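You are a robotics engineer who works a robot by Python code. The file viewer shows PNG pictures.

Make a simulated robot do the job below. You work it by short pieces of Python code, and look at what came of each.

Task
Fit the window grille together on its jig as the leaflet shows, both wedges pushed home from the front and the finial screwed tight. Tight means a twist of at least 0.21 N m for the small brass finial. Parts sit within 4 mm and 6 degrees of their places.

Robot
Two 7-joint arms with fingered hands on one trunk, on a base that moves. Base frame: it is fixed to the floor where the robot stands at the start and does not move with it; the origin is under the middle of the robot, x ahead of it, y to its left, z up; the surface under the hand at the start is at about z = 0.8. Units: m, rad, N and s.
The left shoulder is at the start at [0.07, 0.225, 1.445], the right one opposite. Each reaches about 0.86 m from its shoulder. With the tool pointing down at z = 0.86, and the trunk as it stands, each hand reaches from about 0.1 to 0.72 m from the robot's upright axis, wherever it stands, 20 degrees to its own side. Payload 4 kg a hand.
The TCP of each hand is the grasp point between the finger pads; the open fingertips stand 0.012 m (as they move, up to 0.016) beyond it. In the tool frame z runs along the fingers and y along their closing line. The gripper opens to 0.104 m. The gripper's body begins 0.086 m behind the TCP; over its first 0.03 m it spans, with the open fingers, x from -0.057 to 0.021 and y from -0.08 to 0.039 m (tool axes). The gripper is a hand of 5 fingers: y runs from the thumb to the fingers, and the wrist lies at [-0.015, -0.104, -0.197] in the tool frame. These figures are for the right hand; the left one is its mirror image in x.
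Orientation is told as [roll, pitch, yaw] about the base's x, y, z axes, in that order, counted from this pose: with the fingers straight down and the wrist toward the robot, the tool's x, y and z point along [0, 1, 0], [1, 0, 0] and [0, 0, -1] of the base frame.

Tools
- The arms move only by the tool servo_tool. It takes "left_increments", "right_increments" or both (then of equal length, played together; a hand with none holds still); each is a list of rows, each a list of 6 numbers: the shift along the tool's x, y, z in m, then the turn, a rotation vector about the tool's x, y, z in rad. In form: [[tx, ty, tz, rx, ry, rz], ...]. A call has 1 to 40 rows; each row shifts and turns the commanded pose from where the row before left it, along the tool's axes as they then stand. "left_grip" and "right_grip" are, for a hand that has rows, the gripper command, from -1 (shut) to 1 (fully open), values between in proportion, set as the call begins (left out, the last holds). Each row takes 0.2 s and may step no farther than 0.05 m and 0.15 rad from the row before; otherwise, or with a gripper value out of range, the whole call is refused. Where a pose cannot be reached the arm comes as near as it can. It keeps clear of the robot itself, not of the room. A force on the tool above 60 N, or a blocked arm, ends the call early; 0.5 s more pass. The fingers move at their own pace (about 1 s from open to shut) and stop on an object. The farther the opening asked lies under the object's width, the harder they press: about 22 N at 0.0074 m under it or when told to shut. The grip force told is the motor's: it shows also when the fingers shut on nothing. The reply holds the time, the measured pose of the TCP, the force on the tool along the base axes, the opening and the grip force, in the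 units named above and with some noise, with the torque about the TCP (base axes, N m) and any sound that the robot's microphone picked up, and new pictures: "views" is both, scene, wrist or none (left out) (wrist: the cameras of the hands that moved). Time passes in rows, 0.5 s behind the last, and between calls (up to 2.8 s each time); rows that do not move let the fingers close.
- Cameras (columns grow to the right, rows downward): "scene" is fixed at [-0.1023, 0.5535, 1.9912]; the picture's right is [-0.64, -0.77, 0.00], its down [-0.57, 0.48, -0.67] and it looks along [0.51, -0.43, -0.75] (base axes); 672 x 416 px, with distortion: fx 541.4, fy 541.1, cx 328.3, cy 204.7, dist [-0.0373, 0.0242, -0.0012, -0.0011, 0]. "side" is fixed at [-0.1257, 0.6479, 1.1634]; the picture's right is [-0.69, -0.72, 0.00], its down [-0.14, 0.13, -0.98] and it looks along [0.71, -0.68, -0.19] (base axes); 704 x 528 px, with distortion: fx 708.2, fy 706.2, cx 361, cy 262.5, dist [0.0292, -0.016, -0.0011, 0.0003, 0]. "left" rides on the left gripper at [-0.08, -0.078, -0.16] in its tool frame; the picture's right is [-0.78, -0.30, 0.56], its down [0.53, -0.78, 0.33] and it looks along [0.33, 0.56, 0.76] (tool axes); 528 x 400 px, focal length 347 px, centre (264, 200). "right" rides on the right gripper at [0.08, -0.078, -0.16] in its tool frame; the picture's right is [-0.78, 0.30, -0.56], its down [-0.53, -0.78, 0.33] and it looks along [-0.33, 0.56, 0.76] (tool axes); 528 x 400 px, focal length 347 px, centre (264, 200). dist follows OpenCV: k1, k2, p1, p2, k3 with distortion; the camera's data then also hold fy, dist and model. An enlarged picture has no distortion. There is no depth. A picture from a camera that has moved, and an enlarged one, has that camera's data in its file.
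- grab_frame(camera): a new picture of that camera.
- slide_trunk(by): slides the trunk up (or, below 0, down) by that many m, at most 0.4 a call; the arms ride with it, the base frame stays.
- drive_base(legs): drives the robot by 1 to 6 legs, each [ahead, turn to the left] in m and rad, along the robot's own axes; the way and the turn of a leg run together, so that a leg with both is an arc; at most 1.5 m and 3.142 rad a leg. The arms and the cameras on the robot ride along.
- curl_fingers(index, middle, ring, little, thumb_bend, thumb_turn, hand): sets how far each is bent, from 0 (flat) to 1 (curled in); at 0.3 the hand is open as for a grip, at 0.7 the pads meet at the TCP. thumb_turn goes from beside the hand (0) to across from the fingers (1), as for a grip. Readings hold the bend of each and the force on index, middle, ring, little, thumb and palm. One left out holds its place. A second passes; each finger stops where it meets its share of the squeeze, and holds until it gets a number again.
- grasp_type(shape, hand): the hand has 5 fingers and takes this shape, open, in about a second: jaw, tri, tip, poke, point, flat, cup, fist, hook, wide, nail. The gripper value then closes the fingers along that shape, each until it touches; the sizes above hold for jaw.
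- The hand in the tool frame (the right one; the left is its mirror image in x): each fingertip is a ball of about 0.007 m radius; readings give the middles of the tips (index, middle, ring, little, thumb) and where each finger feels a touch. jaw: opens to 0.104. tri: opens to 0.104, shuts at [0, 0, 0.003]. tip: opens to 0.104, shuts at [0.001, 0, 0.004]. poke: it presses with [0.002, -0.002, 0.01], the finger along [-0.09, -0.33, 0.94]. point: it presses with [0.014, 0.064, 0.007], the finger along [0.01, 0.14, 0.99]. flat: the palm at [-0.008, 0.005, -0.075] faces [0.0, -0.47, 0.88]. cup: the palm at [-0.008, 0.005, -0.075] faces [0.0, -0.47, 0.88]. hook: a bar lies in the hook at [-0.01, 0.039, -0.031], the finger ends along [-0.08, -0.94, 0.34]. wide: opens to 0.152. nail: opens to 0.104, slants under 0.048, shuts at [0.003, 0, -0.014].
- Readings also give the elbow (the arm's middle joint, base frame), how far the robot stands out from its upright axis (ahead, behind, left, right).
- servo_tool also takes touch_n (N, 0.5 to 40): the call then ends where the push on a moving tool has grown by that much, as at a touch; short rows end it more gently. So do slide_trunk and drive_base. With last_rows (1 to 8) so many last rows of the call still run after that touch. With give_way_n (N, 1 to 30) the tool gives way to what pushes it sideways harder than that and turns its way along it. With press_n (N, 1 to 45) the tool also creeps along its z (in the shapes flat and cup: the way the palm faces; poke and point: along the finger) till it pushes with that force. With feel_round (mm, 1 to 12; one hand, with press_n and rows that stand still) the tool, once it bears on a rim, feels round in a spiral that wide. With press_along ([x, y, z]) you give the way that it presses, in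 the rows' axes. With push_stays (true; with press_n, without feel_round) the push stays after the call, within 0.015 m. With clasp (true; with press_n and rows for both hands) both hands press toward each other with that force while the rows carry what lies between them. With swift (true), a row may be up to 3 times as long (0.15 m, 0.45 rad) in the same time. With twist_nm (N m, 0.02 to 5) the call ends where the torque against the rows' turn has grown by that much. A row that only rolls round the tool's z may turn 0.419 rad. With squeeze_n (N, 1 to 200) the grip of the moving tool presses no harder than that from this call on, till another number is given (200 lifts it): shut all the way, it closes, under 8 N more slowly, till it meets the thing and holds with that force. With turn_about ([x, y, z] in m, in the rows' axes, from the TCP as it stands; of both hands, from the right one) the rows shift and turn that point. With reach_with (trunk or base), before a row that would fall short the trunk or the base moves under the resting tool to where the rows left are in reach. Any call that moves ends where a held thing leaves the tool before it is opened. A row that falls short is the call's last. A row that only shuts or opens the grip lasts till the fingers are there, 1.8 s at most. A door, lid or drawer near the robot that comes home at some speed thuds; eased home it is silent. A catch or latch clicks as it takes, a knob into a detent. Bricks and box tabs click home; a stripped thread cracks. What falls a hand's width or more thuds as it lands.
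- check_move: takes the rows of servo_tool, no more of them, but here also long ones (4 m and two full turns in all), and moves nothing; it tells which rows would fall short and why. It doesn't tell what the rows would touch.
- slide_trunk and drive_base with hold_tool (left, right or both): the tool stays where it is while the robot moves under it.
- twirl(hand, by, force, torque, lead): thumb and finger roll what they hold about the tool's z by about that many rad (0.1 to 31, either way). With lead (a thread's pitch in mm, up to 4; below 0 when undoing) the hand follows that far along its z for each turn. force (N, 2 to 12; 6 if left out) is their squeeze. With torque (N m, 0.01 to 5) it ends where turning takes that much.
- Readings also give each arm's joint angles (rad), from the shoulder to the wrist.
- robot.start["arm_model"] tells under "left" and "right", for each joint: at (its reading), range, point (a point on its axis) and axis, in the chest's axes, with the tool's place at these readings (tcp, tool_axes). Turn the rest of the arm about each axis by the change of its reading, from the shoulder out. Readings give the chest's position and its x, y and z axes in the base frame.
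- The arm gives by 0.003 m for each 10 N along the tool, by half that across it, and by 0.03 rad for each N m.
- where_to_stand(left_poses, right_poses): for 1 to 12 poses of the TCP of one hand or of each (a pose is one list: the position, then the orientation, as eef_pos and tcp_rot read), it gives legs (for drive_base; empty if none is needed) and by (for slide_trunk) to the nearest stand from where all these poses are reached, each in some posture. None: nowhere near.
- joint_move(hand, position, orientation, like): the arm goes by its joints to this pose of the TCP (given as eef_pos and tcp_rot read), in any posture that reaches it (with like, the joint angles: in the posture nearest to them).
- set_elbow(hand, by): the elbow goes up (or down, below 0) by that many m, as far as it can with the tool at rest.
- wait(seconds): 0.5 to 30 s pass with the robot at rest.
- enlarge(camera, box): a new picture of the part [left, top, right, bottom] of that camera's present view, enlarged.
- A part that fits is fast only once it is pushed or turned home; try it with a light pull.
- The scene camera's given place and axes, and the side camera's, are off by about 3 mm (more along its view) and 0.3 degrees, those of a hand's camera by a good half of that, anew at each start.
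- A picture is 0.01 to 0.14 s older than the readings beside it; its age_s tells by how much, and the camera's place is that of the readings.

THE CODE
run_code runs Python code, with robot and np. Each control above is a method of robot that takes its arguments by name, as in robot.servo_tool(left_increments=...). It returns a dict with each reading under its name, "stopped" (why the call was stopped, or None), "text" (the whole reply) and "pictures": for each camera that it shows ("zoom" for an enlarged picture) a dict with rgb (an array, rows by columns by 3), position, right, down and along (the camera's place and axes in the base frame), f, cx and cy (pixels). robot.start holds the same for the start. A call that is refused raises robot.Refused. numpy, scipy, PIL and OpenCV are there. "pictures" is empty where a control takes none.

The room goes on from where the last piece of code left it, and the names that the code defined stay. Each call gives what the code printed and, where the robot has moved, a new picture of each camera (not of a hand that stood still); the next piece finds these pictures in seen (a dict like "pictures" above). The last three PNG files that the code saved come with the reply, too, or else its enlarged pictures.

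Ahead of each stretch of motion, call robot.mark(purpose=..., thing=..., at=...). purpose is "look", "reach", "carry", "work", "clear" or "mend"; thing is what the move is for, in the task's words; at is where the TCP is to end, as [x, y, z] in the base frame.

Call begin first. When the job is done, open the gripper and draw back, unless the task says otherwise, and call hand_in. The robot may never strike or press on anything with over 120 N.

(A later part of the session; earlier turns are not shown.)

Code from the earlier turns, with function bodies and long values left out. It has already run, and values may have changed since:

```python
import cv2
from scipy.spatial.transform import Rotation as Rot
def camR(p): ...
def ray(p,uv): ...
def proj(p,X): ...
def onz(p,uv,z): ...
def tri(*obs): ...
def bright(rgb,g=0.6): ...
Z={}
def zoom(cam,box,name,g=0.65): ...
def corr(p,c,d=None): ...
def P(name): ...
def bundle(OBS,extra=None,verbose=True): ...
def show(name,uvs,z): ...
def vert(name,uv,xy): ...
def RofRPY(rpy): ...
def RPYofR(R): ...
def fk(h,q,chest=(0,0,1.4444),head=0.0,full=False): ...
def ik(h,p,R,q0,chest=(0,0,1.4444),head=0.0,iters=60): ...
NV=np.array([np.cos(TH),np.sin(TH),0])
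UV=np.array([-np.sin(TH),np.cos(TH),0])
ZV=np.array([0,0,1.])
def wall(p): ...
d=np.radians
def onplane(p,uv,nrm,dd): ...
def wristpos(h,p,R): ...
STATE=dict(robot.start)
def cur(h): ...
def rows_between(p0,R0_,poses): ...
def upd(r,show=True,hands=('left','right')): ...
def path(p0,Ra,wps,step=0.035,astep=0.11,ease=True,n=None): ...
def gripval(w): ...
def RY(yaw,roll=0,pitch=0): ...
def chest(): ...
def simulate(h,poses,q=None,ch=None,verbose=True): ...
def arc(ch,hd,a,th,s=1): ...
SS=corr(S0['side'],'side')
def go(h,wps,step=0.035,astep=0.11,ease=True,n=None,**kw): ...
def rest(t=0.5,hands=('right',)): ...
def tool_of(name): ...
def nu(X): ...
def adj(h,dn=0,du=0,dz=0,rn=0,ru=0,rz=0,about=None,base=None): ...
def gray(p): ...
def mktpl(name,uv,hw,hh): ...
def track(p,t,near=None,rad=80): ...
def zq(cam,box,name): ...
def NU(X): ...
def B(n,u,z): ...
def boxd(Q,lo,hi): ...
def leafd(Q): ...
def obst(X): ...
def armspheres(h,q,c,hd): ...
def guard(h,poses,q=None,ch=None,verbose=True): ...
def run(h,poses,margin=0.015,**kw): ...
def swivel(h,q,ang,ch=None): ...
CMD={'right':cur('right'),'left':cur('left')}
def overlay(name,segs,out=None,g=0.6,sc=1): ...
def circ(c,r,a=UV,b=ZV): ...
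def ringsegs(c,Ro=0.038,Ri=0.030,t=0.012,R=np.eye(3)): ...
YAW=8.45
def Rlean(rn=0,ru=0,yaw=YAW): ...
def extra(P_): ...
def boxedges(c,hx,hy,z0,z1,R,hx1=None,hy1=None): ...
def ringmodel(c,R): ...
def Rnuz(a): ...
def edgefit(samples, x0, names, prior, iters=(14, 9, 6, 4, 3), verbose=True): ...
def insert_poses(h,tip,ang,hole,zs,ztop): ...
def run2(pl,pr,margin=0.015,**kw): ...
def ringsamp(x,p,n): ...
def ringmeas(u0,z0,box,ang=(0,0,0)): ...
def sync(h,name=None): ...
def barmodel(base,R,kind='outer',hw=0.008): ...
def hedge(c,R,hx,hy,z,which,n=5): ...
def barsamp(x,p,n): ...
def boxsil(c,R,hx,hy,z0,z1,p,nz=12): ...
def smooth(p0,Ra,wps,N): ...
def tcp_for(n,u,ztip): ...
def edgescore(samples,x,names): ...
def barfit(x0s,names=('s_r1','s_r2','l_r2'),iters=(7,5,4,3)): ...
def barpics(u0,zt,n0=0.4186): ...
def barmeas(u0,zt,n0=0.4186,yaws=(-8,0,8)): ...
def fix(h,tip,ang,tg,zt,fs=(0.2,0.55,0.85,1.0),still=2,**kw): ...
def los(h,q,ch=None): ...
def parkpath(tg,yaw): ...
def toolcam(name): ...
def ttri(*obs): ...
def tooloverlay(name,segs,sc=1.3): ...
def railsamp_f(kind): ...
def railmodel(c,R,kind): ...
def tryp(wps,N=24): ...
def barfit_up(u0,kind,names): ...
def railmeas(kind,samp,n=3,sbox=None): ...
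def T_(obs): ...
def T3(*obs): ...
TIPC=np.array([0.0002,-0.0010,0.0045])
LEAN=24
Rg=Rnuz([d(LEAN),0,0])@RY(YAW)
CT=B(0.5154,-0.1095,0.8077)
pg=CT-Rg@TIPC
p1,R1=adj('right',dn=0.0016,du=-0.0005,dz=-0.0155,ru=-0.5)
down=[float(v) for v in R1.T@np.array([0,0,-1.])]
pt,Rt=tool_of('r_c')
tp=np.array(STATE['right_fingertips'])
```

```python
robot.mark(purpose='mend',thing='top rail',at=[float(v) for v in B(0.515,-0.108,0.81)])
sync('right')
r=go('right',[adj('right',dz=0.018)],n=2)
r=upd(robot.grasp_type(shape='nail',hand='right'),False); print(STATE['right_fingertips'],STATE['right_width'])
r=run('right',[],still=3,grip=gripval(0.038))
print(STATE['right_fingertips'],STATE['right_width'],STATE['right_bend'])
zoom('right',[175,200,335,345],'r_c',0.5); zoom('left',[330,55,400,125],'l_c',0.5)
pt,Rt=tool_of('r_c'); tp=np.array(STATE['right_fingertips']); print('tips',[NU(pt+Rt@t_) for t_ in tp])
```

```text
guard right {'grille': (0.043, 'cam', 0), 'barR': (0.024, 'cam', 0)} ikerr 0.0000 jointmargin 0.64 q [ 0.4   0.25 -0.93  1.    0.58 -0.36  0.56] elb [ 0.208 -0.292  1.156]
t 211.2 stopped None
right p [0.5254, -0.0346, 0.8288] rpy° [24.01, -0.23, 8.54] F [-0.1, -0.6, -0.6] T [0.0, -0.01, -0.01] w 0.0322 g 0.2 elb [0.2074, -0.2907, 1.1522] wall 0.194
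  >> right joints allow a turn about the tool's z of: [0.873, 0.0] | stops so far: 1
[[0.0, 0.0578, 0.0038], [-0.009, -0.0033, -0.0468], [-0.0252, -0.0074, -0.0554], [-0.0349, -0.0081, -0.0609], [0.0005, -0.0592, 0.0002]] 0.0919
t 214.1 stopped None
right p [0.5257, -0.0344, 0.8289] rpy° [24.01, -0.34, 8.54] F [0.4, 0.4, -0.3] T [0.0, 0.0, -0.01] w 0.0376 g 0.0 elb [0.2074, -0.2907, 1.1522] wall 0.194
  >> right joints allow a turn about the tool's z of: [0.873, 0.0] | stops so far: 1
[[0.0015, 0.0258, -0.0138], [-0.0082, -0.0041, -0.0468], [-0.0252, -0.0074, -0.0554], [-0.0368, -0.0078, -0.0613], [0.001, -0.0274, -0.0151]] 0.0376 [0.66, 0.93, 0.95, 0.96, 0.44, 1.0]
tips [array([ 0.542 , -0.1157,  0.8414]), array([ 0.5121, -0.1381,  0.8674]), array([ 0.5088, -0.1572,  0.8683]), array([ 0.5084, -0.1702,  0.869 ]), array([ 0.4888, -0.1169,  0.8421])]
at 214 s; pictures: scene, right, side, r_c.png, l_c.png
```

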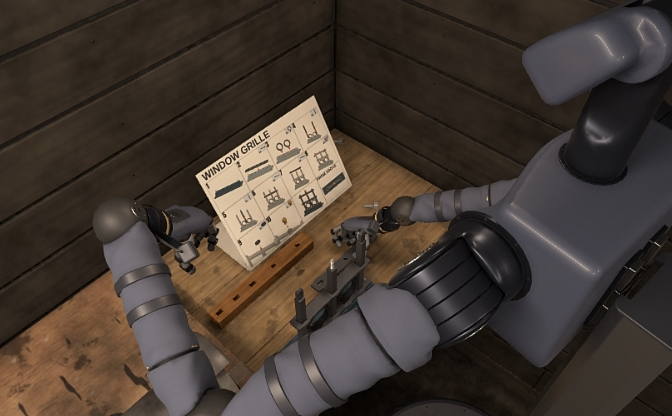

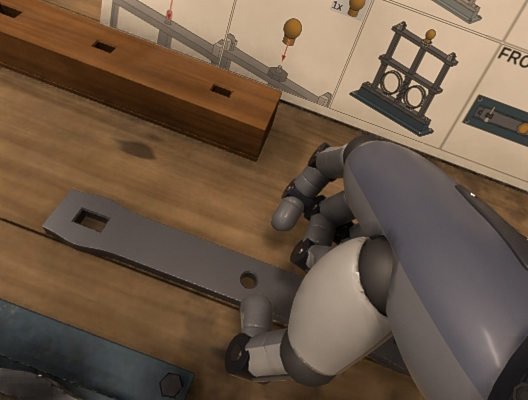

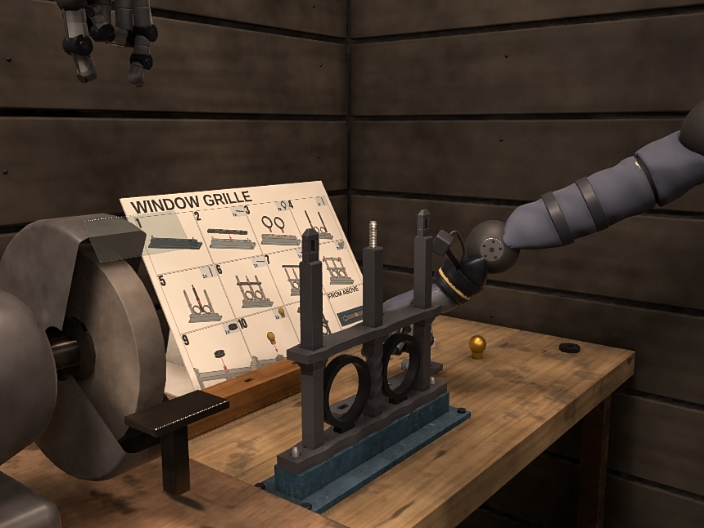

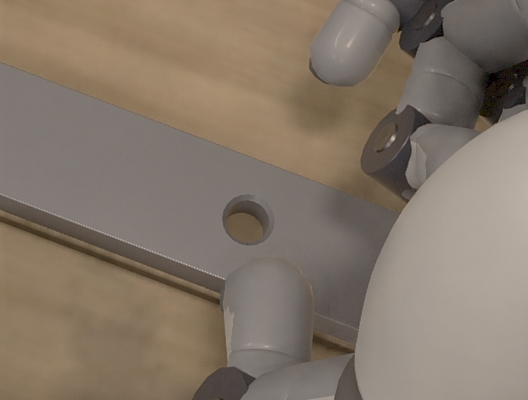

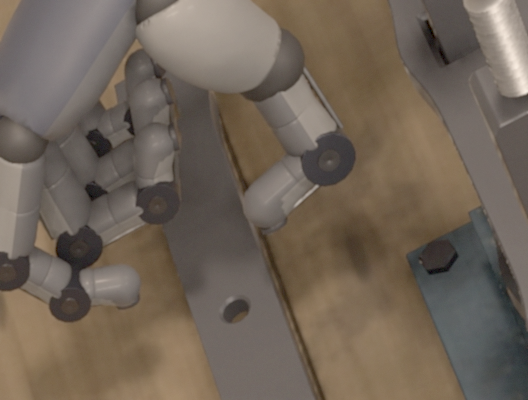

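```python
for nm,obs in dict(midDIP=[('r_c',386,137),('l_c',157,204)],idx=[('r_c',335,60),('l_c',120,287)],th=[('r_c',268,290),('l_c',266,207)],hole=[('r_c',248,219),('l_c',235,310)]).items():
    X,e=T3(*obs); print(nm,X,e,Rt.T@(B(*X)-pt))
for nm,uv in dict(midPIP=(78,245),idxDIP=(69,301),thIP=(329,159)).items():
    X=onplane(P('l_c'),uv,Rt[:,0],Rt[:,0]@pt+(-0.002 if nm=='midPIP' else 0.009)); print(nm,NU(X),Rt.T@(X-pt))
```

```text
midDIP [ 0.5193 -0.1259  0.8565] [0.8, 0.8] [-0.0015  0.0032 -0.0318]
idx [ 0.5411 -0.1145  0.841 ] [0.2, 0.2] [ 0.0025  0.0249 -0.013 ]
th [ 0.4905 -0.1157  0.8416] [1.4, 1.4] [ 0.0019 -0.0257 -0.0141]
hole [ 0.5143 -0.1095  0.8092] [0.8, 0.8] [-0.0058 -0.0021  0.0181]
midPIP [ 0.547  -0.1262  0.8564] [-0.002   0.0308 -0.0318]
idxDIP [ 0.5567 -0.1115  0.8506] [ 0.009   0.0405 -0.0204]
thIP [ 0.4658 -0.1121  0.8508] [ 0.009  -0.0503 -0.0211]
at 214 s; pictures: none, as the robot has not moved
```

```python
sync('right')
Rg=Rlean(22.5,0.0)
NAILC=np.array([0.0015,-0.0014,-0.0143])
pg=B(0.5143,-0.1097,0.8105)-Rg@NAILC
robot.mark(purpose='reach',thing='top rail',at=[float(v) for v in pg])
p0,Ra=CMD['right']
r=go('right',[(pg+[0,0,0.012],Rg),(pg+[0,0,0.001],Rg)],n=5,margin=0.01)
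down=[float(v) for v in Rg.T@np.array([0,0,-1.])]
r=run('right',[],still=4,press_n=3,press_along=down)
print(NU(cur('right')[0]),STATE['right_finger forces'],STATE['right_fingertips'],STATE.get('right_touch'))
zoom('right',[175,200,335,345],'r_c',0.5); zoom('left',[335,75,405,145],'l_c',0.5)
pt,Rt=tool_of('r_c'); tp=np.array(STATE['right_fingertips']); print('tips',NU(pt+Rt@tp[0]),NU(pt+Rt@tp[4]))
```

```text
guard right {'grille': (0.015, 'cam', 4), 'barR': (0.012, 'cam', 2)} ikerr 0.0000 jointmargin 0.57 q [ 0.43  0.17 -0.97  0.81  0.61 -0.26  0.51] elb [ 0.22  -0.264  1.155]
t 215.4 stopped None
right p [0.5248, -0.0263, 0.7993] rpy° [22.57, -0.11, 8.48] F [0.1, 0.1, -0.2] T [0.01, -0.01, -0.02] w 0.0376 g 0.0 elb [0.2184, -0.2641, 1.1534] wall 0.219
  >> right joints allow a turn about the tool's z of: [0.698, 0.0] | stops so far: 1
t 216.6 stopped None
right p [0.5244, -0.0275, 0.7934] rpy° [22.57, -0.11, 8.48] F [0.7, -1.0, 0.9] T [-0.03, 0.02, 0.01] w 0.0376 g 0.1 elb [0.2226, -0.2635, 1.1542] wall 0.219
  >> right joints allow a turn about the tool's z of: [0.524, 0.0] | stops so far: 1
[ 0.5147 -0.1043  0.7934] [0.0, 0.0, 0.5, 0.1, 0.4, 0.1] [[0.0015, 0.0258, -0.0138], [-0.0082, -0.0041, -0.0468], [-0.0252, -0.0074, -0.0554], [-0.0368, -0.0078, -0.0613], [0.001, -0.0274, -0.0151]] [None, None, [-0.0309, 0.0117, -0.0288], None, [-0.0034, -0.0302, -0.0065]]
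tips [ 0.5403 -0.1075  0.8087] [ 0.4871 -0.1086  0.8096]
at 217 s; pictures: scene, right, side, r_c.png, l_c.png
```

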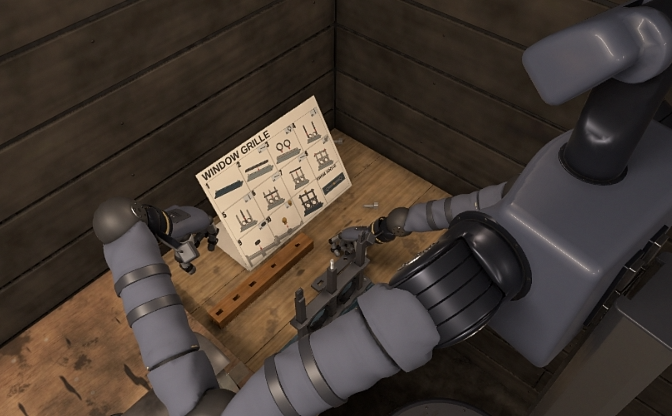

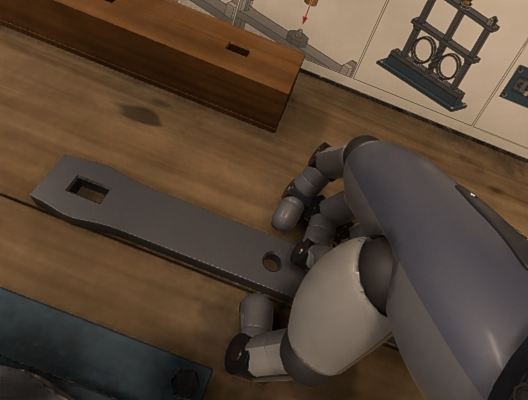

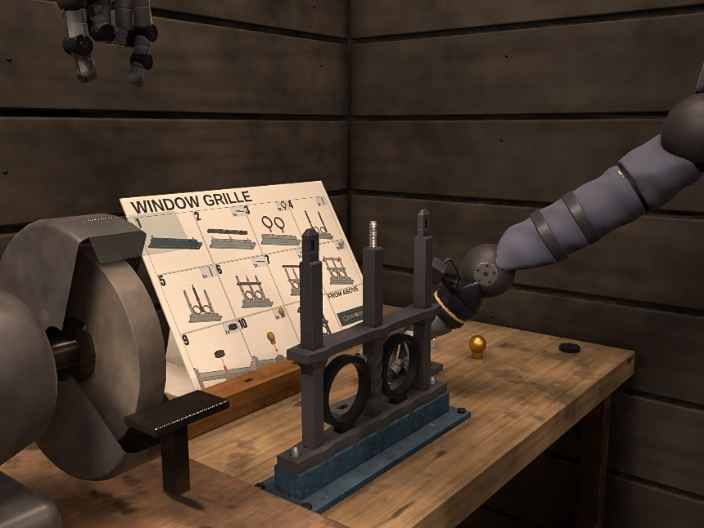

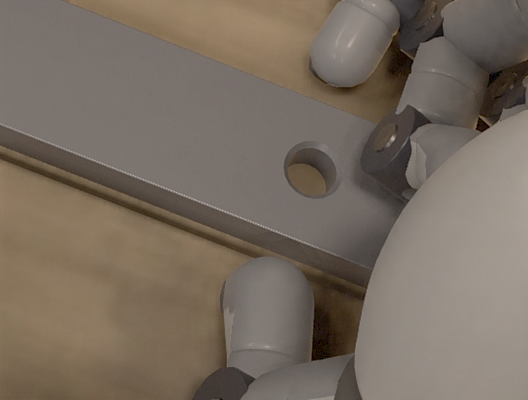

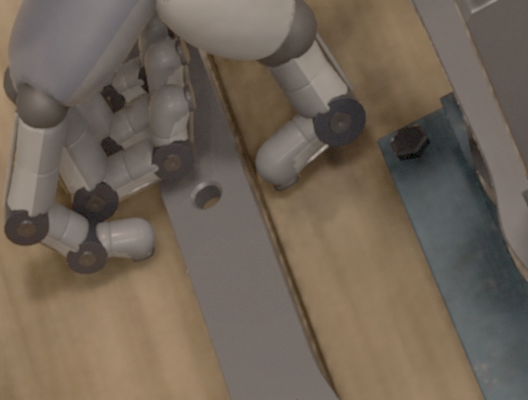

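```python
CMD['right']=cur('right')
r=run('right',[adj('right',du=-0.0013,dn=0.0004)],still=3,press_n=4,press_along=down)
r=run('right',[],still=5,press_n=4,press_along=down,grip=-1,squeeze_n=12)
def info(h='right'):
    print('F',STATE[h+'_finger forces'],'tips',STATE[h+'_fingertips'][0],STATE[h+'_fingertips'][4],'touch',STATE.get(h+'_touch'))
info()
zoom('right',[175,200,335,345],'r_c',0.5); zoom('left',[335,75,405,145],'l_c',0.5)
pt,Rt=tool_of('r_c'); tp=np.array(STATE['right_fingertips']); print('tips',NU(pt+Rt@tp[0]),NU(pt+Rt@tp[4]),[None if t_ is None else NU(pt+Rt@np.array(t_)) for t_ in STATE['right_touch']])
```

```text
guard right {'grille': (0.011, 'cam', 0), 'barR': (0.012, 'cam', 0)} ikerr 0.0000 jointmargin 0.56 q [ 0.44  0.16 -0.99  0.78  0.64 -0.24  0.5 ] elb [ 0.222 -0.262  1.156]
Traceback (most recent call last):
  File "code114", line 2, in <module>
    r=run('right',[adj('right',du=-0.0013,dn=0.0004)],still=3,press_n=4,press_along=down)
  File "code38", line 41, in run
    if m<margin or e>0.002: raise RuntimeError('guard refused')
                            ^^^^^^^^^^^^^^^^^^^^^^^^^^^^^^^^^^^
RuntimeError: guard refused
at 217 s; pictures: none, as the robot has not moved
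```

```python
r=run('right',[adj('right',du=-0.0013,dn=0.0004)],still=2,press_n=4,press_along=down,margin=0.008)
r=run('right',[],still=5,press_n=4,press_along=down,grip=-1,squeeze_n=12)
def info(h='right'):
    print('F',STATE[h+'_finger forces'],'tips',STATE[h+'_fingertips'][0],STATE[h+'_fingertips'][4],'touch',STATE.get(h+'_touch'))
info()
zoom('right',[175,200,335,345],'r_c',0.5); zoom('left',[335,75,405,145],'l_c',0.5)
pt,Rt=tool_of('r_c'); tp=np.array(STATE['right_fingertips']); print('tips',NU(pt+Rt@tp[0]),NU(pt+Rt@tp[4]),[None if t_ is None else NU(pt+Rt@np.array(t_)) for t_ in STATE['right_touch']])
```

```text
guard right {'grille': (0.011, 'cam', 0), 'barR': (0.012, 'cam', 0)} ikerr 0.0000 jointmargin 0.56 q [ 0.44  0.16 -0.99  0.78  0.64 -0.24  0.5 ] elb [ 0.222 -0.262  1.156]
t 217.7 stopped None
right p [0.5264, -0.0292, 0.7932] rpy° [22.35, -0.23, 8.59] F [-0.8, 0.6, 3.6] T [-0.1, -0.02, -0.02] w 0.0373 g 0.0 elb [0.2238, -0.2631, 1.155] wall 0.219
  >> right joints allow a turn about the tool's z of: [0.524, 0.0] | stops so far: 1
t 219.2 stopped None
right p [0.5251, -0.0297, 0.795] rpy° [22.46, -0.23, 8.59] F [-1.4, -1.6, 3.8] T [-0.05, 0.02, 0.02] w 0.0222 g 11.8 elb [0.2204, -0.264, 1.1535] wall 0.218
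  >> right joints allow a turn about the tool's z of: [0.524, 0.0] | stops so far: 1
F [12.7, 0.1, 0.0, 0.0, 15.3, 0.1] tips [0.003, 0.0169, -0.0136] [0.0035, -0.0215, -0.0151] touch [[-0.0008, 0.0125, -0.01], None, None, None, [0.0003, -0.0162, -0.0097]]
tips [ 0.5308 -0.109   0.8082] [ 0.4924 -0.1092  0.8097] [array([ 0.5264, -0.1111,  0.8034]), None, None, None, array([ 0.4977, -0.1101,  0.8035])]
at 219 s; pictures: scene, right, side, r_c.png, l_c.png
```

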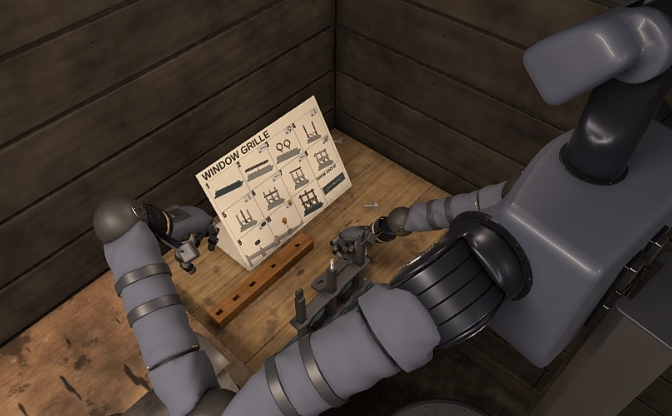

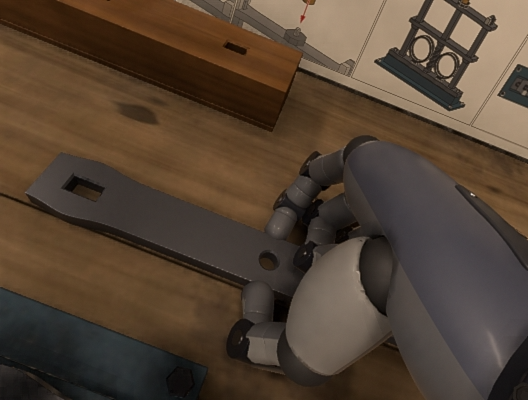

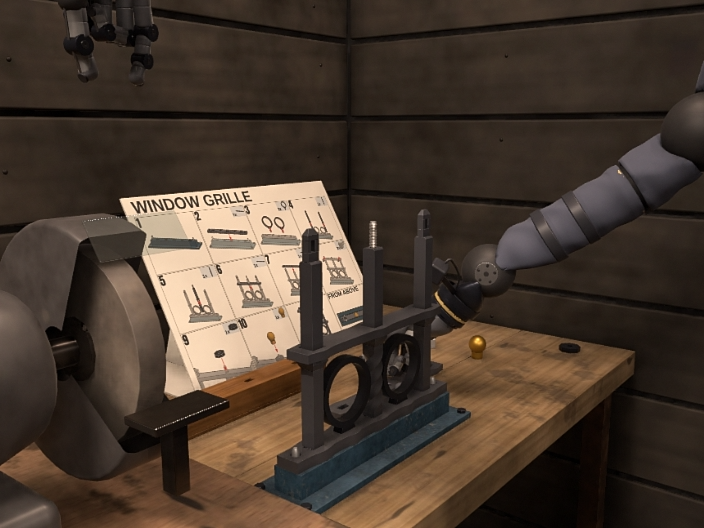

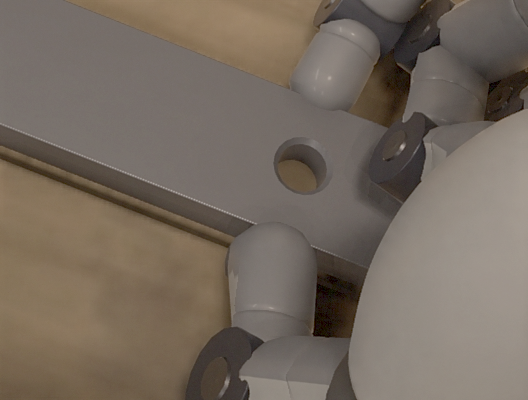

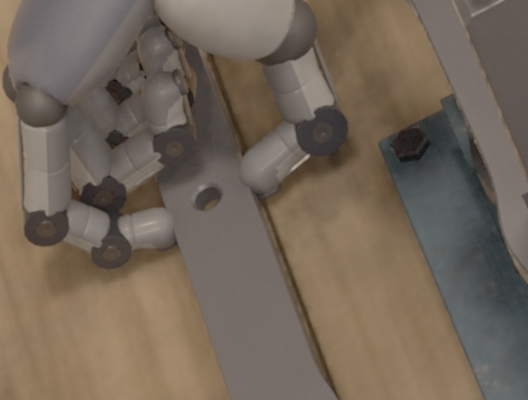

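```python
robot.mark(purpose='carry',thing='top rail',at=[float(v) for v in B(0.42,0.06,1.03)])
CMD['right']=cur('right'); p0,Ra=CMD['right']
r=run('right',[(p0+[0,0,z],Ra) for z in (0.002,0.005,0.009,0.012)],still=2,margin=0.008)
info()
zoom('right',[175,200,335,345],'r_c',0.5); zoom('left',[325,40,425,180],'l_c',0.5)
pt,Rt=tool_of('r_c'); tp=np.array(STATE['right_fingertips']); print('tips',NU(pt+Rt@tp[0]),NU(pt+Rt@tp[4]),[None if t_ is None else NU(pt+Rt@np.array(t_)) for t_ in STATE['right_touch']])
```

```text
guard right {'grille': (0.015, 'cam', 0), 'barR': (0.013, 'cam', 0)} ikerr 0.0000 jointmargin 0.57 q [ 0.41  0.19 -0.93  0.88  0.56 -0.31  0.53] elb [ 0.213 -0.271  1.152]
t 220.7 stopped None
right p [0.5253, -0.0298, 0.8038] rpy° [22.46, -0.11, 8.48] F [-0.9, -0.3, -5.5] T [0.02, 0.0, 0.0] w 0.0203 g 11.8 elb [0.2118, -0.27, 1.1492] wall 0.214
  >> right joints allow a turn about the tool's z of: [0.698, 0.0] | stops so far: 1
F [11.0, 0.0, 0.0, 0.1, 11.0, 0.0] tips [0.0028, 0.0174, -0.0115] [0.0015, -0.0217, -0.0141] touch [[0.0006, 0.0128, -0.0098], None, None, None, [-0.0002, -0.0153, -0.0109]]
tips [ 0.5316 -0.108   0.8162] [ 0.4925 -0.1103  0.818 ] [array([ 0.527 , -0.1094,  0.8138]), None, None, None, array([ 0.4989, -0.1106,  0.8144])]
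at 221 s; pictures: scene, right, side, r_c.png, l_c.png
```

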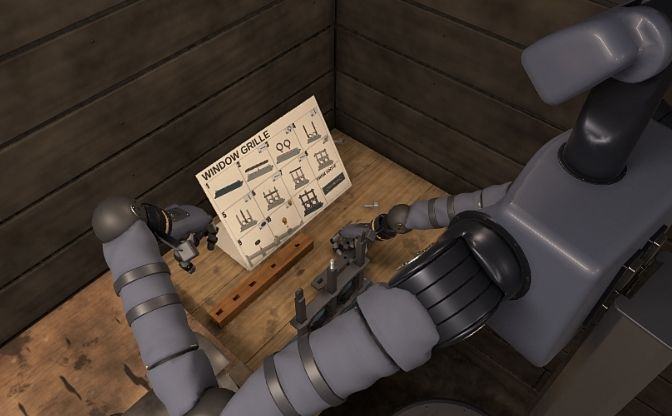

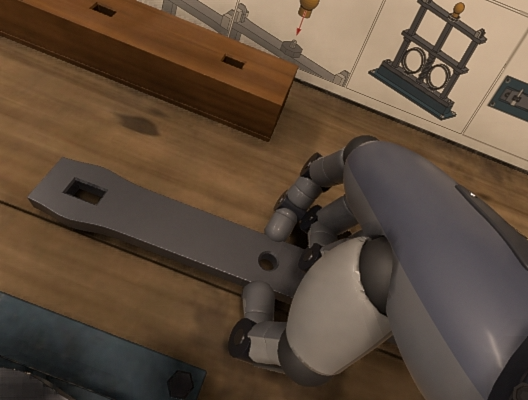

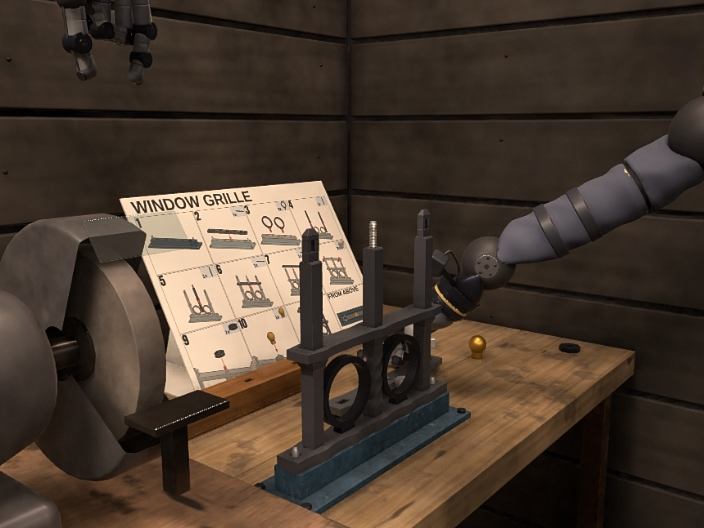

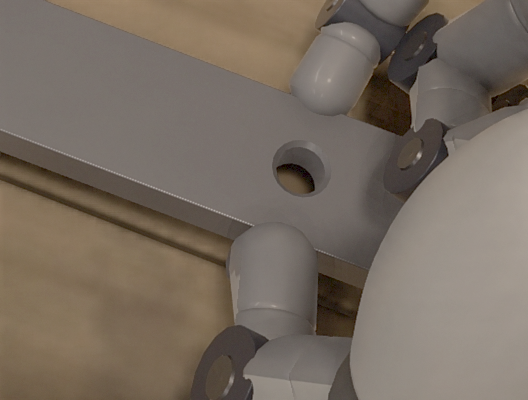

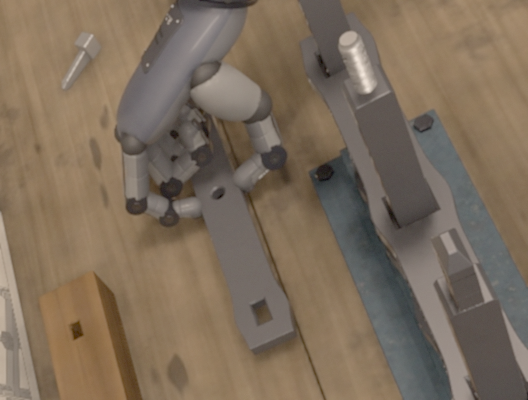

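```python
a=np.asarray(Z['r_c']['rgb']).astype(np.float32).mean(2)
upd(robot.wait(seconds=2),False); info()
zq('right',[175,200,335,345],'r_c2'); b=np.asarray(Z['r_c2']['rgb']).astype(np.float32).mean(2)
tpl=a[130:205,265:340]; res=cv2.matchTemplate(b,tpl,cv2.TM_CCOEFF_NORMED); print('shift px',np.array(cv2.minMaxLoc(res)[3])-[265,130])
zoom('side',[285,195,445,275],'s_h',0.55); zoom('left',[375,40,465,165],'l_h',0.55)
pt,Rt=tool_of('r_c2')
zq('right',[20,130,340,320],'r_x1'); zq('left',[325,40,425,180],'l_x1')
def tsamp(x,p,n):
    c=B(*x[:3]);R=Rnuz(x[3:6]);parts=[]
    for u0 in (-0.1,0.1):
        X,T,K=hedge(c+u0*(R@UV),R,0.005,0.0092,0,['-n','+n','-u','+u'],4)
        if n[0] in 'rl' and u0<0: K=K&False
        parts.append((X,T,K))
    a_=np.linspace(0,2*np.pi,14,endpoint=False); X=c+0.0058*(np.outer(np.cos(a_),R@NV)+np.outer(np.sin(a_),R@UV)); T=np.outer(-np.sin(a_),R@NV)+np.outer(np.cos(a_),R@UV)
    parts.append((X,T,np.ones(14,bool)&(n[0] in 'rl')))
    for sg in(1,-1):
        ok=not(n[0] in 'rl' and sg<0)
        X,T,K=hedge(c,R,0.012,0.12,0,['+u' if sg>0 else '-u'],6); parts.append((X,T,K&ok))
        s=np.linspace(0.025,0.07,6)*sg
        for sx,z in((1,0),(-1,0),(-1,-0.01)):
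            X=c+np.outer(s,R@UV)+sx*0.0133*(R@NV)+z*(R@ZV); parts.append((X,np.tile(R@UV,(6,1)),np.ones(6,bool)&ok&(not(n[0]=='l' and z<0))))
    if n[0]=='s': parts.append(hedge(c,R,0.012,0.12,-0.01,['+u'],6))
    return tuple(np.concatenate([q[i] for q in parts]) for i in range(3))
x=edgefit(tsamp,[0.5135,-0.1095,0.819,0,0,0],['r_x1','l_x1'],np.array([.003]*3+[.04,.04,.04]),iters=(10,6,4,3)); print(x[:3],np.degrees(x[3:]))
c=B(*x[:3]);Rr=Rnuz(x[3:]); INH=Rt.T@(c-pt); print('in tool',INH)
overlay('r_x1',railmodel(c,Rr,'top'),g=0.5,sc=1.3)
```

```text
F [11.0, 0.0, 0.0, 0.0, 11.1, 0.1] tips [0.0028, 0.0174, -0.0115] [0.0015, -0.0217, -0.0141] touch [[0.0014, 0.0135, -0.01], None, None, None, [-0.0008, -0.0144, -0.0112]]
shift px [0 0]
n [('r_x1', 54), ('l_x1', 48)] med res 0.96 sd [0.0003 0.0002 0.0008 0.0092 0.0266 0.0049]
[ 0.5128 -0.1082  0.8186] [-0.5236 -0.893   0.4756]
in tool [ 0.0034 -0.0013 -0.0139]
at 223 s; pictures: scene, side, s_h.png, l_h.png, r_x1.png
```

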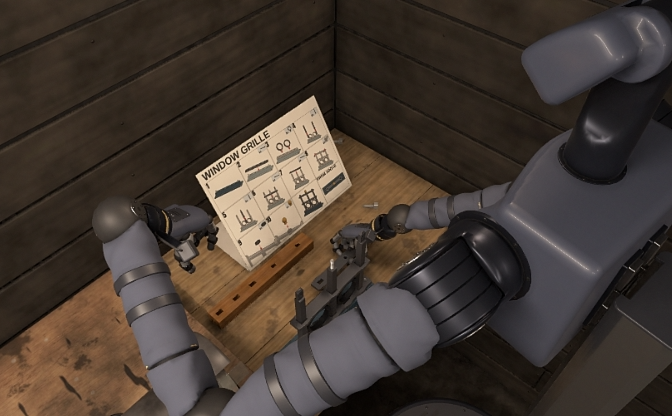

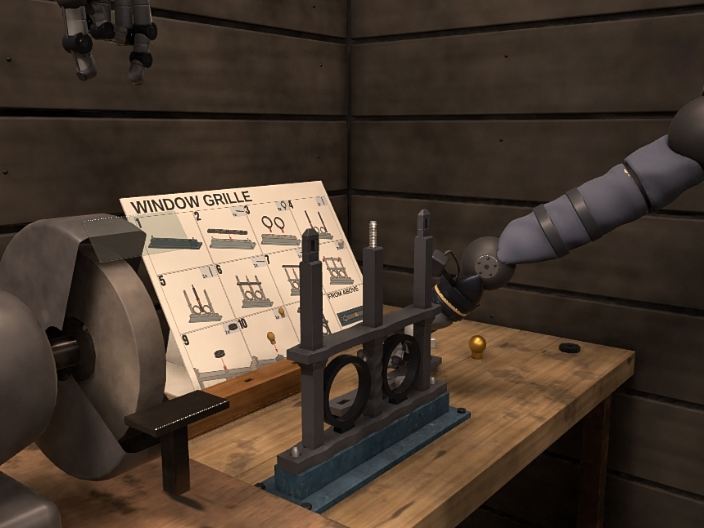

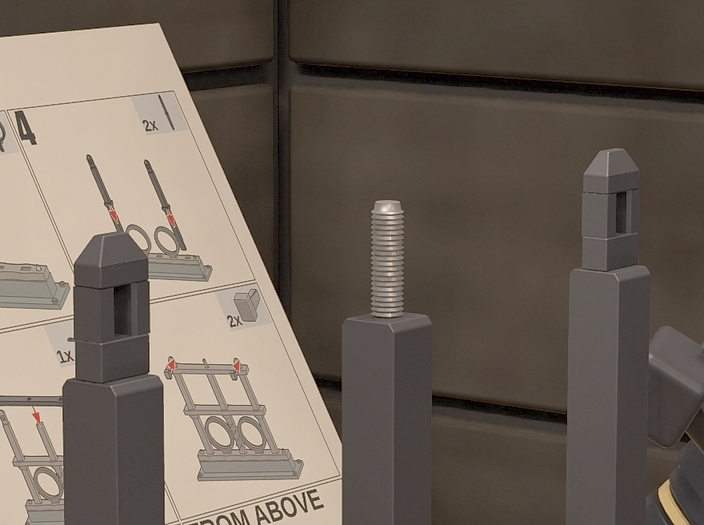

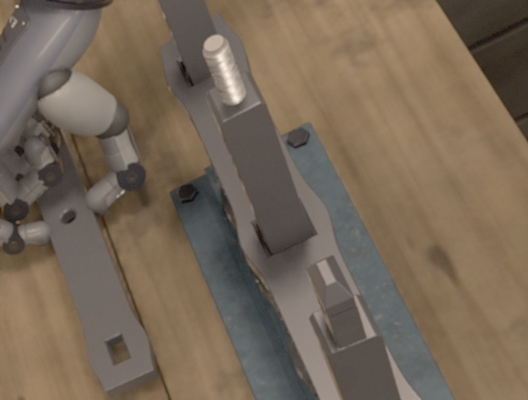

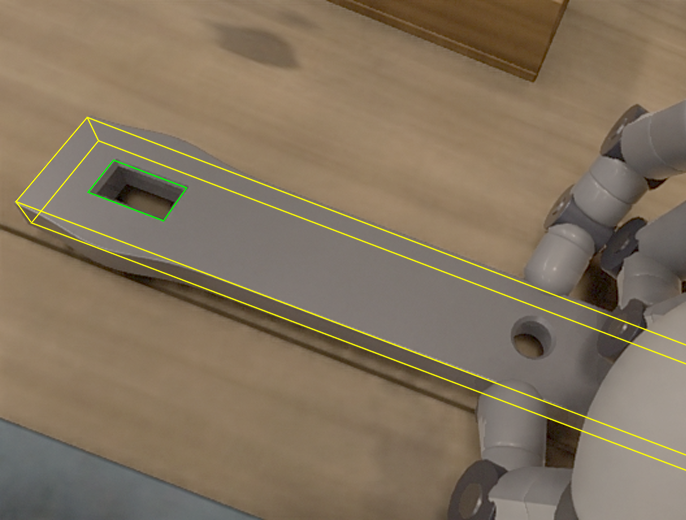

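```python
zq('left',[375,0,435,60],'l_h2')
print('L',T3(('s_h',111,235),('l_h',325,272)),'M',T3(('s_h',387,202),('l_h',216,44)))
sync('right'); p0,Ra=CMD['right']
RIH=Ra.T@Rr      # rail axes in tool (maps base-level rail frame)
def railpose(n,u,ztop,rn=0,ru=0,rz=0):
    Rt_=Rnuz(np.radians([rn,ru,rz]))@RIH.T; return (B(n,u,ztop)-Rt_@INH,Rt_)
pe,Re=railpose(0.4205,0.055,1.091)
wps=[(p0+0.05*ZV-0.008*UV+0.006*NV,Ra),(p0+0.17*ZV-0.002*UV+0.02*NV,Ra),(B(0.515,-0.05,1.075),Re),(B(0.465,0.025,1.088),Re),(pe,Re)]
ps=smooth(p0,Ra,wps,26)
rw=np.array(rows_between(p0,Ra,ps)); print(np.linalg.norm(rw[:,:3],axis=1).max())
guard('right',ps[3:]); print([np.round(NU(p+R_@INH),3).tolist() for p,R_ in ps[8:]])
```

```text
L (array([0.4181, 0.1557, 1.0681]), [0.4, 0.4]) M (array([0.4172, 0.0569, 1.0651]), [0.5, 0.5])
0.03549883946436814
guard right {'grille': (0.034, 'cam', 0), 'barR': (0.015, 'cam', 0)} ikerr 0.0000 jointmargin 0.51 q [ 0.33  0.11 -1.    1.94  0.04 -1.36  1.09] elb [ 0.191 -0.243  1.139]
[[0.526, -0.116, 0.918], [0.529, -0.114, 0.945], [0.532, -0.112, 0.974], [0.533, -0.107, 1.003], [0.53, -0.095, 1.036], [0.524, -0.078, 1.066], [0.516, -0.058, 1.086], [0.507, -0.038, 1.093], [0.493, -0.015, 1.098], [0.478, 0.007, 1.101], [0.463, 0.023, 1.102], [0.451, 0.035, 1.101], [0.44, 0.043, 1.098], [0.431, 0.049, 1.095], [0.425, 0.052, 1.093], [0.422, 0.054, 1.092], [0.421, 0.055, 1.091], [0.42, 0.055, 1.091]]
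at 223 s; pictures: 540_zoom.png, 541_zoom.png
```

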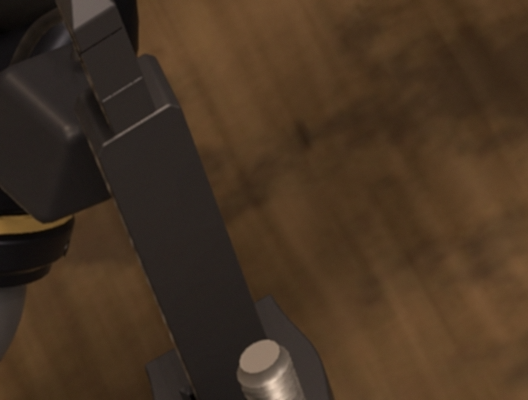

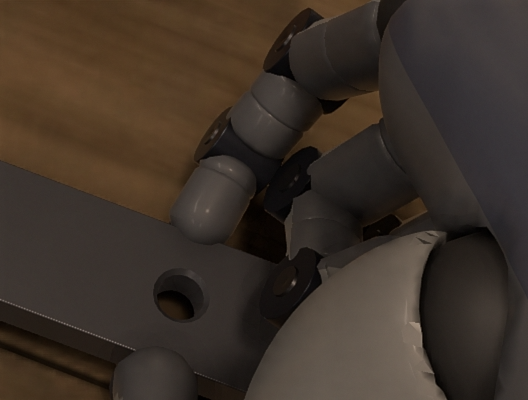

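```python
pe,Re=railpose(0.4185,0.056,1.089)
wps=[(p0+0.05*ZV-0.008*UV+0.006*NV,Ra),(p0+0.17*ZV-0.002*UV+0.02*NV,Ra),(B(0.515,-0.05,1.072),Re),(B(0.465,0.025,1.084),Re),(pe,Re)]
ps=smooth(p0,Ra,wps,26)
r=run('right',ps,margin=0.008,still=1); info()
def topmeas():
    zq('right',[20,130,340,320],'r_x1'); pt,Rt=tool_of('r_x1'); c0=pt+Rt@INH
    uv=proj(SS,c0)[0]; zq('side',[uv[0]-100,uv[1]-55,uv[0]+80,uv[1]+80],'s_x2'); zq('left',[350,0,490,150],'l_x1')
    a0=Rot.from_matrix(Rt@RIH).as_rotvec(); x0=[*NU(c0),a0@NV,a0@UV,a0[2]]
    x=edgefit(tsamp,x0,['r_x1','s_x2','l_x1'],np.array([.003]*3+[.04,.04,.04]),iters=(12,8,5,3)); print('rail',x[:3],np.degrees(x[3:]))
    c=B(*x[:3]);R_=Rnuz(x[3:]); print('in tool',Rt.T@(c-pt),'holes',[NU(c+u0*(R_@UV)-0.01*(R_@ZV)) for u0 in(0.1,0,-0.1)])
    for nm in('r_x1','s_x2','l_x1'): overlay(nm,railmodel(c,R_,'top'),g=0.5,sc=1.3)
    return x,c,R_,pt,Rt
x,c,Rr,pt,Rt=topmeas()
```

```text
guard right {'grille': (0.022, 'cam', 0), 'barR': (0.013, 'cam', 0)} ikerr 0.0001 jointmargin 0.51 q [ 0.32  0.11 -1.01  1.94  0.03 -1.35  1.09] elb [ 0.188 -0.243  1.138]
t 228.1 stopped None
right p [0.4081, 0.119, 1.0738] rpy° [23.03, 0.97, 7.85] F [0.3, -0.2, -6.0] T [0.05, 0.0, -0.03] w 0.0202 g 12.1 elb [0.1861, -0.2376, 1.1393] wall 0.250
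  >> right joints allow a turn about the tool's z of: [0.524, -4.189] | stops so far: 1
F [11.2, 0.0, 0.0, 0.0, 11.0, 0.0] tips [0.0028, 0.0174, -0.0115] [0.0015, -0.0217, -0.0141] touch [[0.001, 0.0117, -0.0103], None, None, None, [-0.0001, -0.0151, -0.0107]]
n [('r_x1', 54), ('s_x2', 79), ('l_x1', 48)] med res 1.49 sd [0.0003 0.0002 0.0001 0.001  0.0086 0.0035]
rail [0.4197 0.0573 1.0886] [-0.6819 -3.8428 -0.0628]
in tool [ 0.0044 -0.0017 -0.0147] holes [array([0.4206, 0.1572, 1.0775]), array([0.4204, 0.0572, 1.0787]), array([ 0.4203, -0.0428,  1.0799])]
at 228 s; pictures: scene, right, side, r_x1.png, s_x2.png, l_x1.png
```

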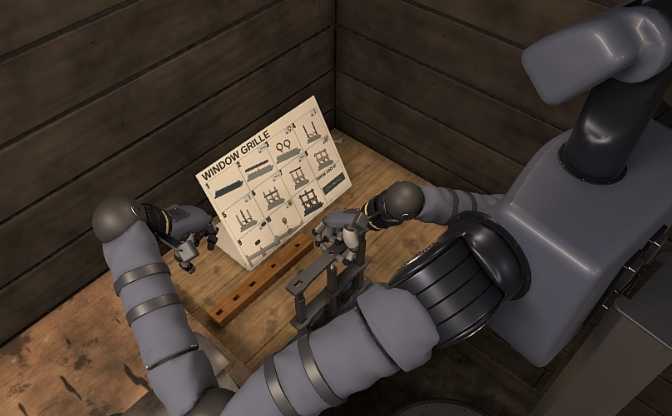

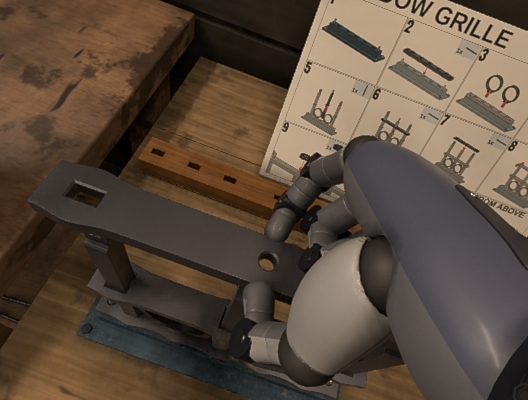

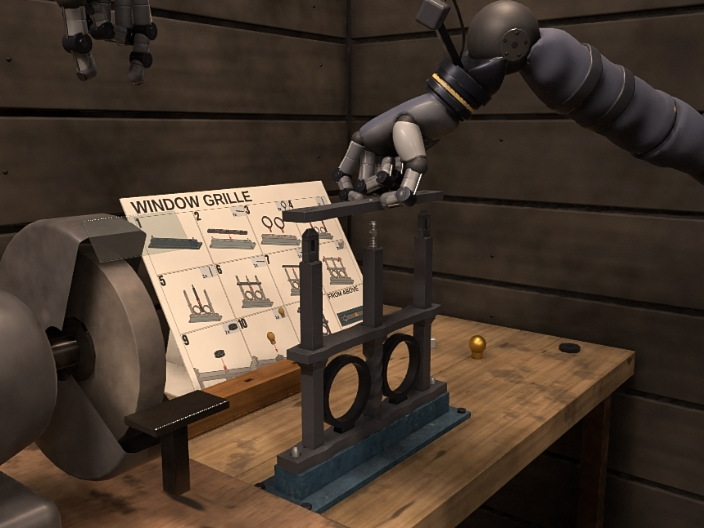

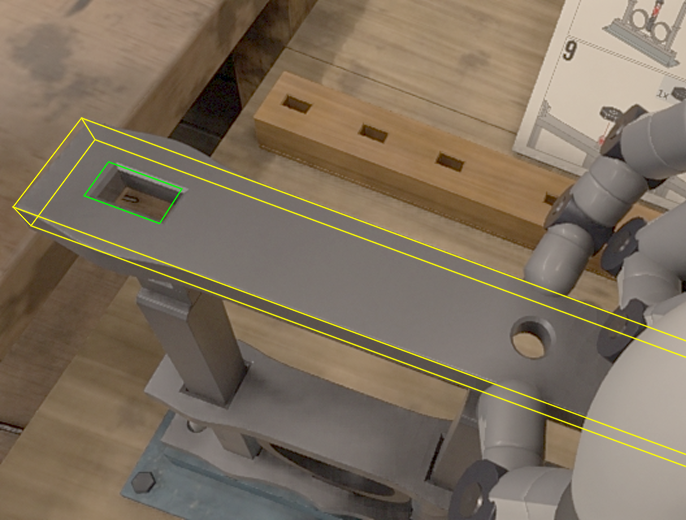

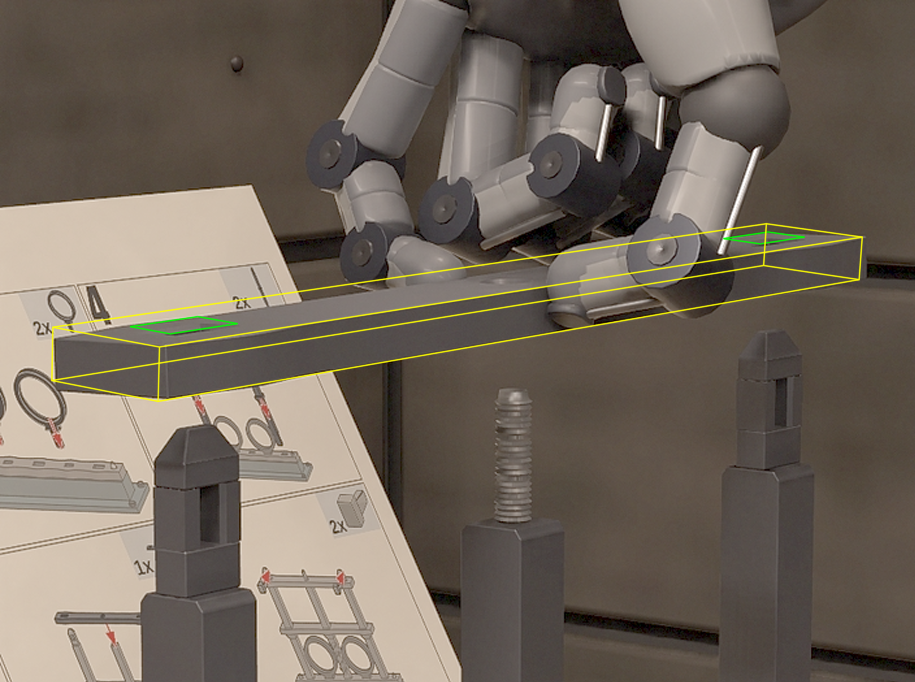

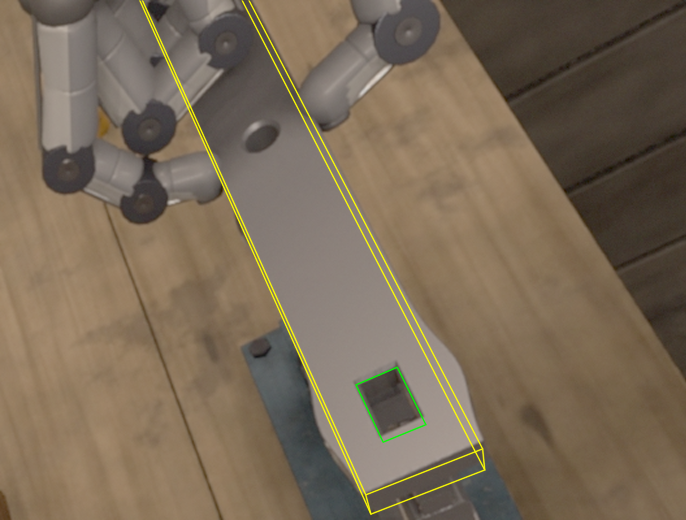

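```python
def onu(nm,uv,u): return NU(onplane(P(nm),uv,UV,u))
print('R',onu('s_h',(610,151),-0.0441),'M',onu('s_h',(387,202),0.0565),'L',onu('s_h',(111,235),0.1557))
sync('right')
r=go('right',[adj('right',dn=-0.0024,du=-0.001,dz=-0.0095,rn=0.6,ru=1.8,about=c)],n=4,still=1,margin=0.005)
INH=Rt.T@(c-pt); RIH=Rt.T@Rr
x,c,Rr,pt,Rt=topmeas()
```

```text
R [ 0.4188 -0.0441  1.0679] M [0.4179 0.0565 1.0648] L [0.4185 0.1557 1.0679]
guard right {} ikerr 0.0000 jointmargin 0.50 q [ 0.31  0.1  -0.99  1.92  0.05 -1.34  1.08] elb [ 0.184 -0.242  1.137]
t 229.3 stopped None
right p [0.4056, 0.1182, 1.0656] rpy° [23.66, 2.75, 7.85] F [0.3, -0.4, -5.9] T [0.03, 0.03, -0.04] w 0.0202 g 12.0 elb [0.1825, -0.2453, 1.1372] wall 0.243
  >> right joints allow a turn about the tool's z of: [0.524, -4.014] | stops so far: 1
n [('r_x1', 52), ('s_x2', 74), ('l_x1', 43)] med res 1.45 sd [0.0003 0.0002 0.0001 0.0011 0.0099 0.0041]
rail [0.4181 0.0562 1.0795] [ 0.4463 -0.9557  0.3914]
in tool [ 0.0044 -0.002  -0.0142] holes [array([0.4176, 0.1563, 1.0702]), array([0.4183, 0.0563, 1.0695]), array([ 0.4189, -0.0437,  1.0687])]
at 229 s; pictures: scene, right, side, r_x1.png, s_x2.png, l_x1.png
```

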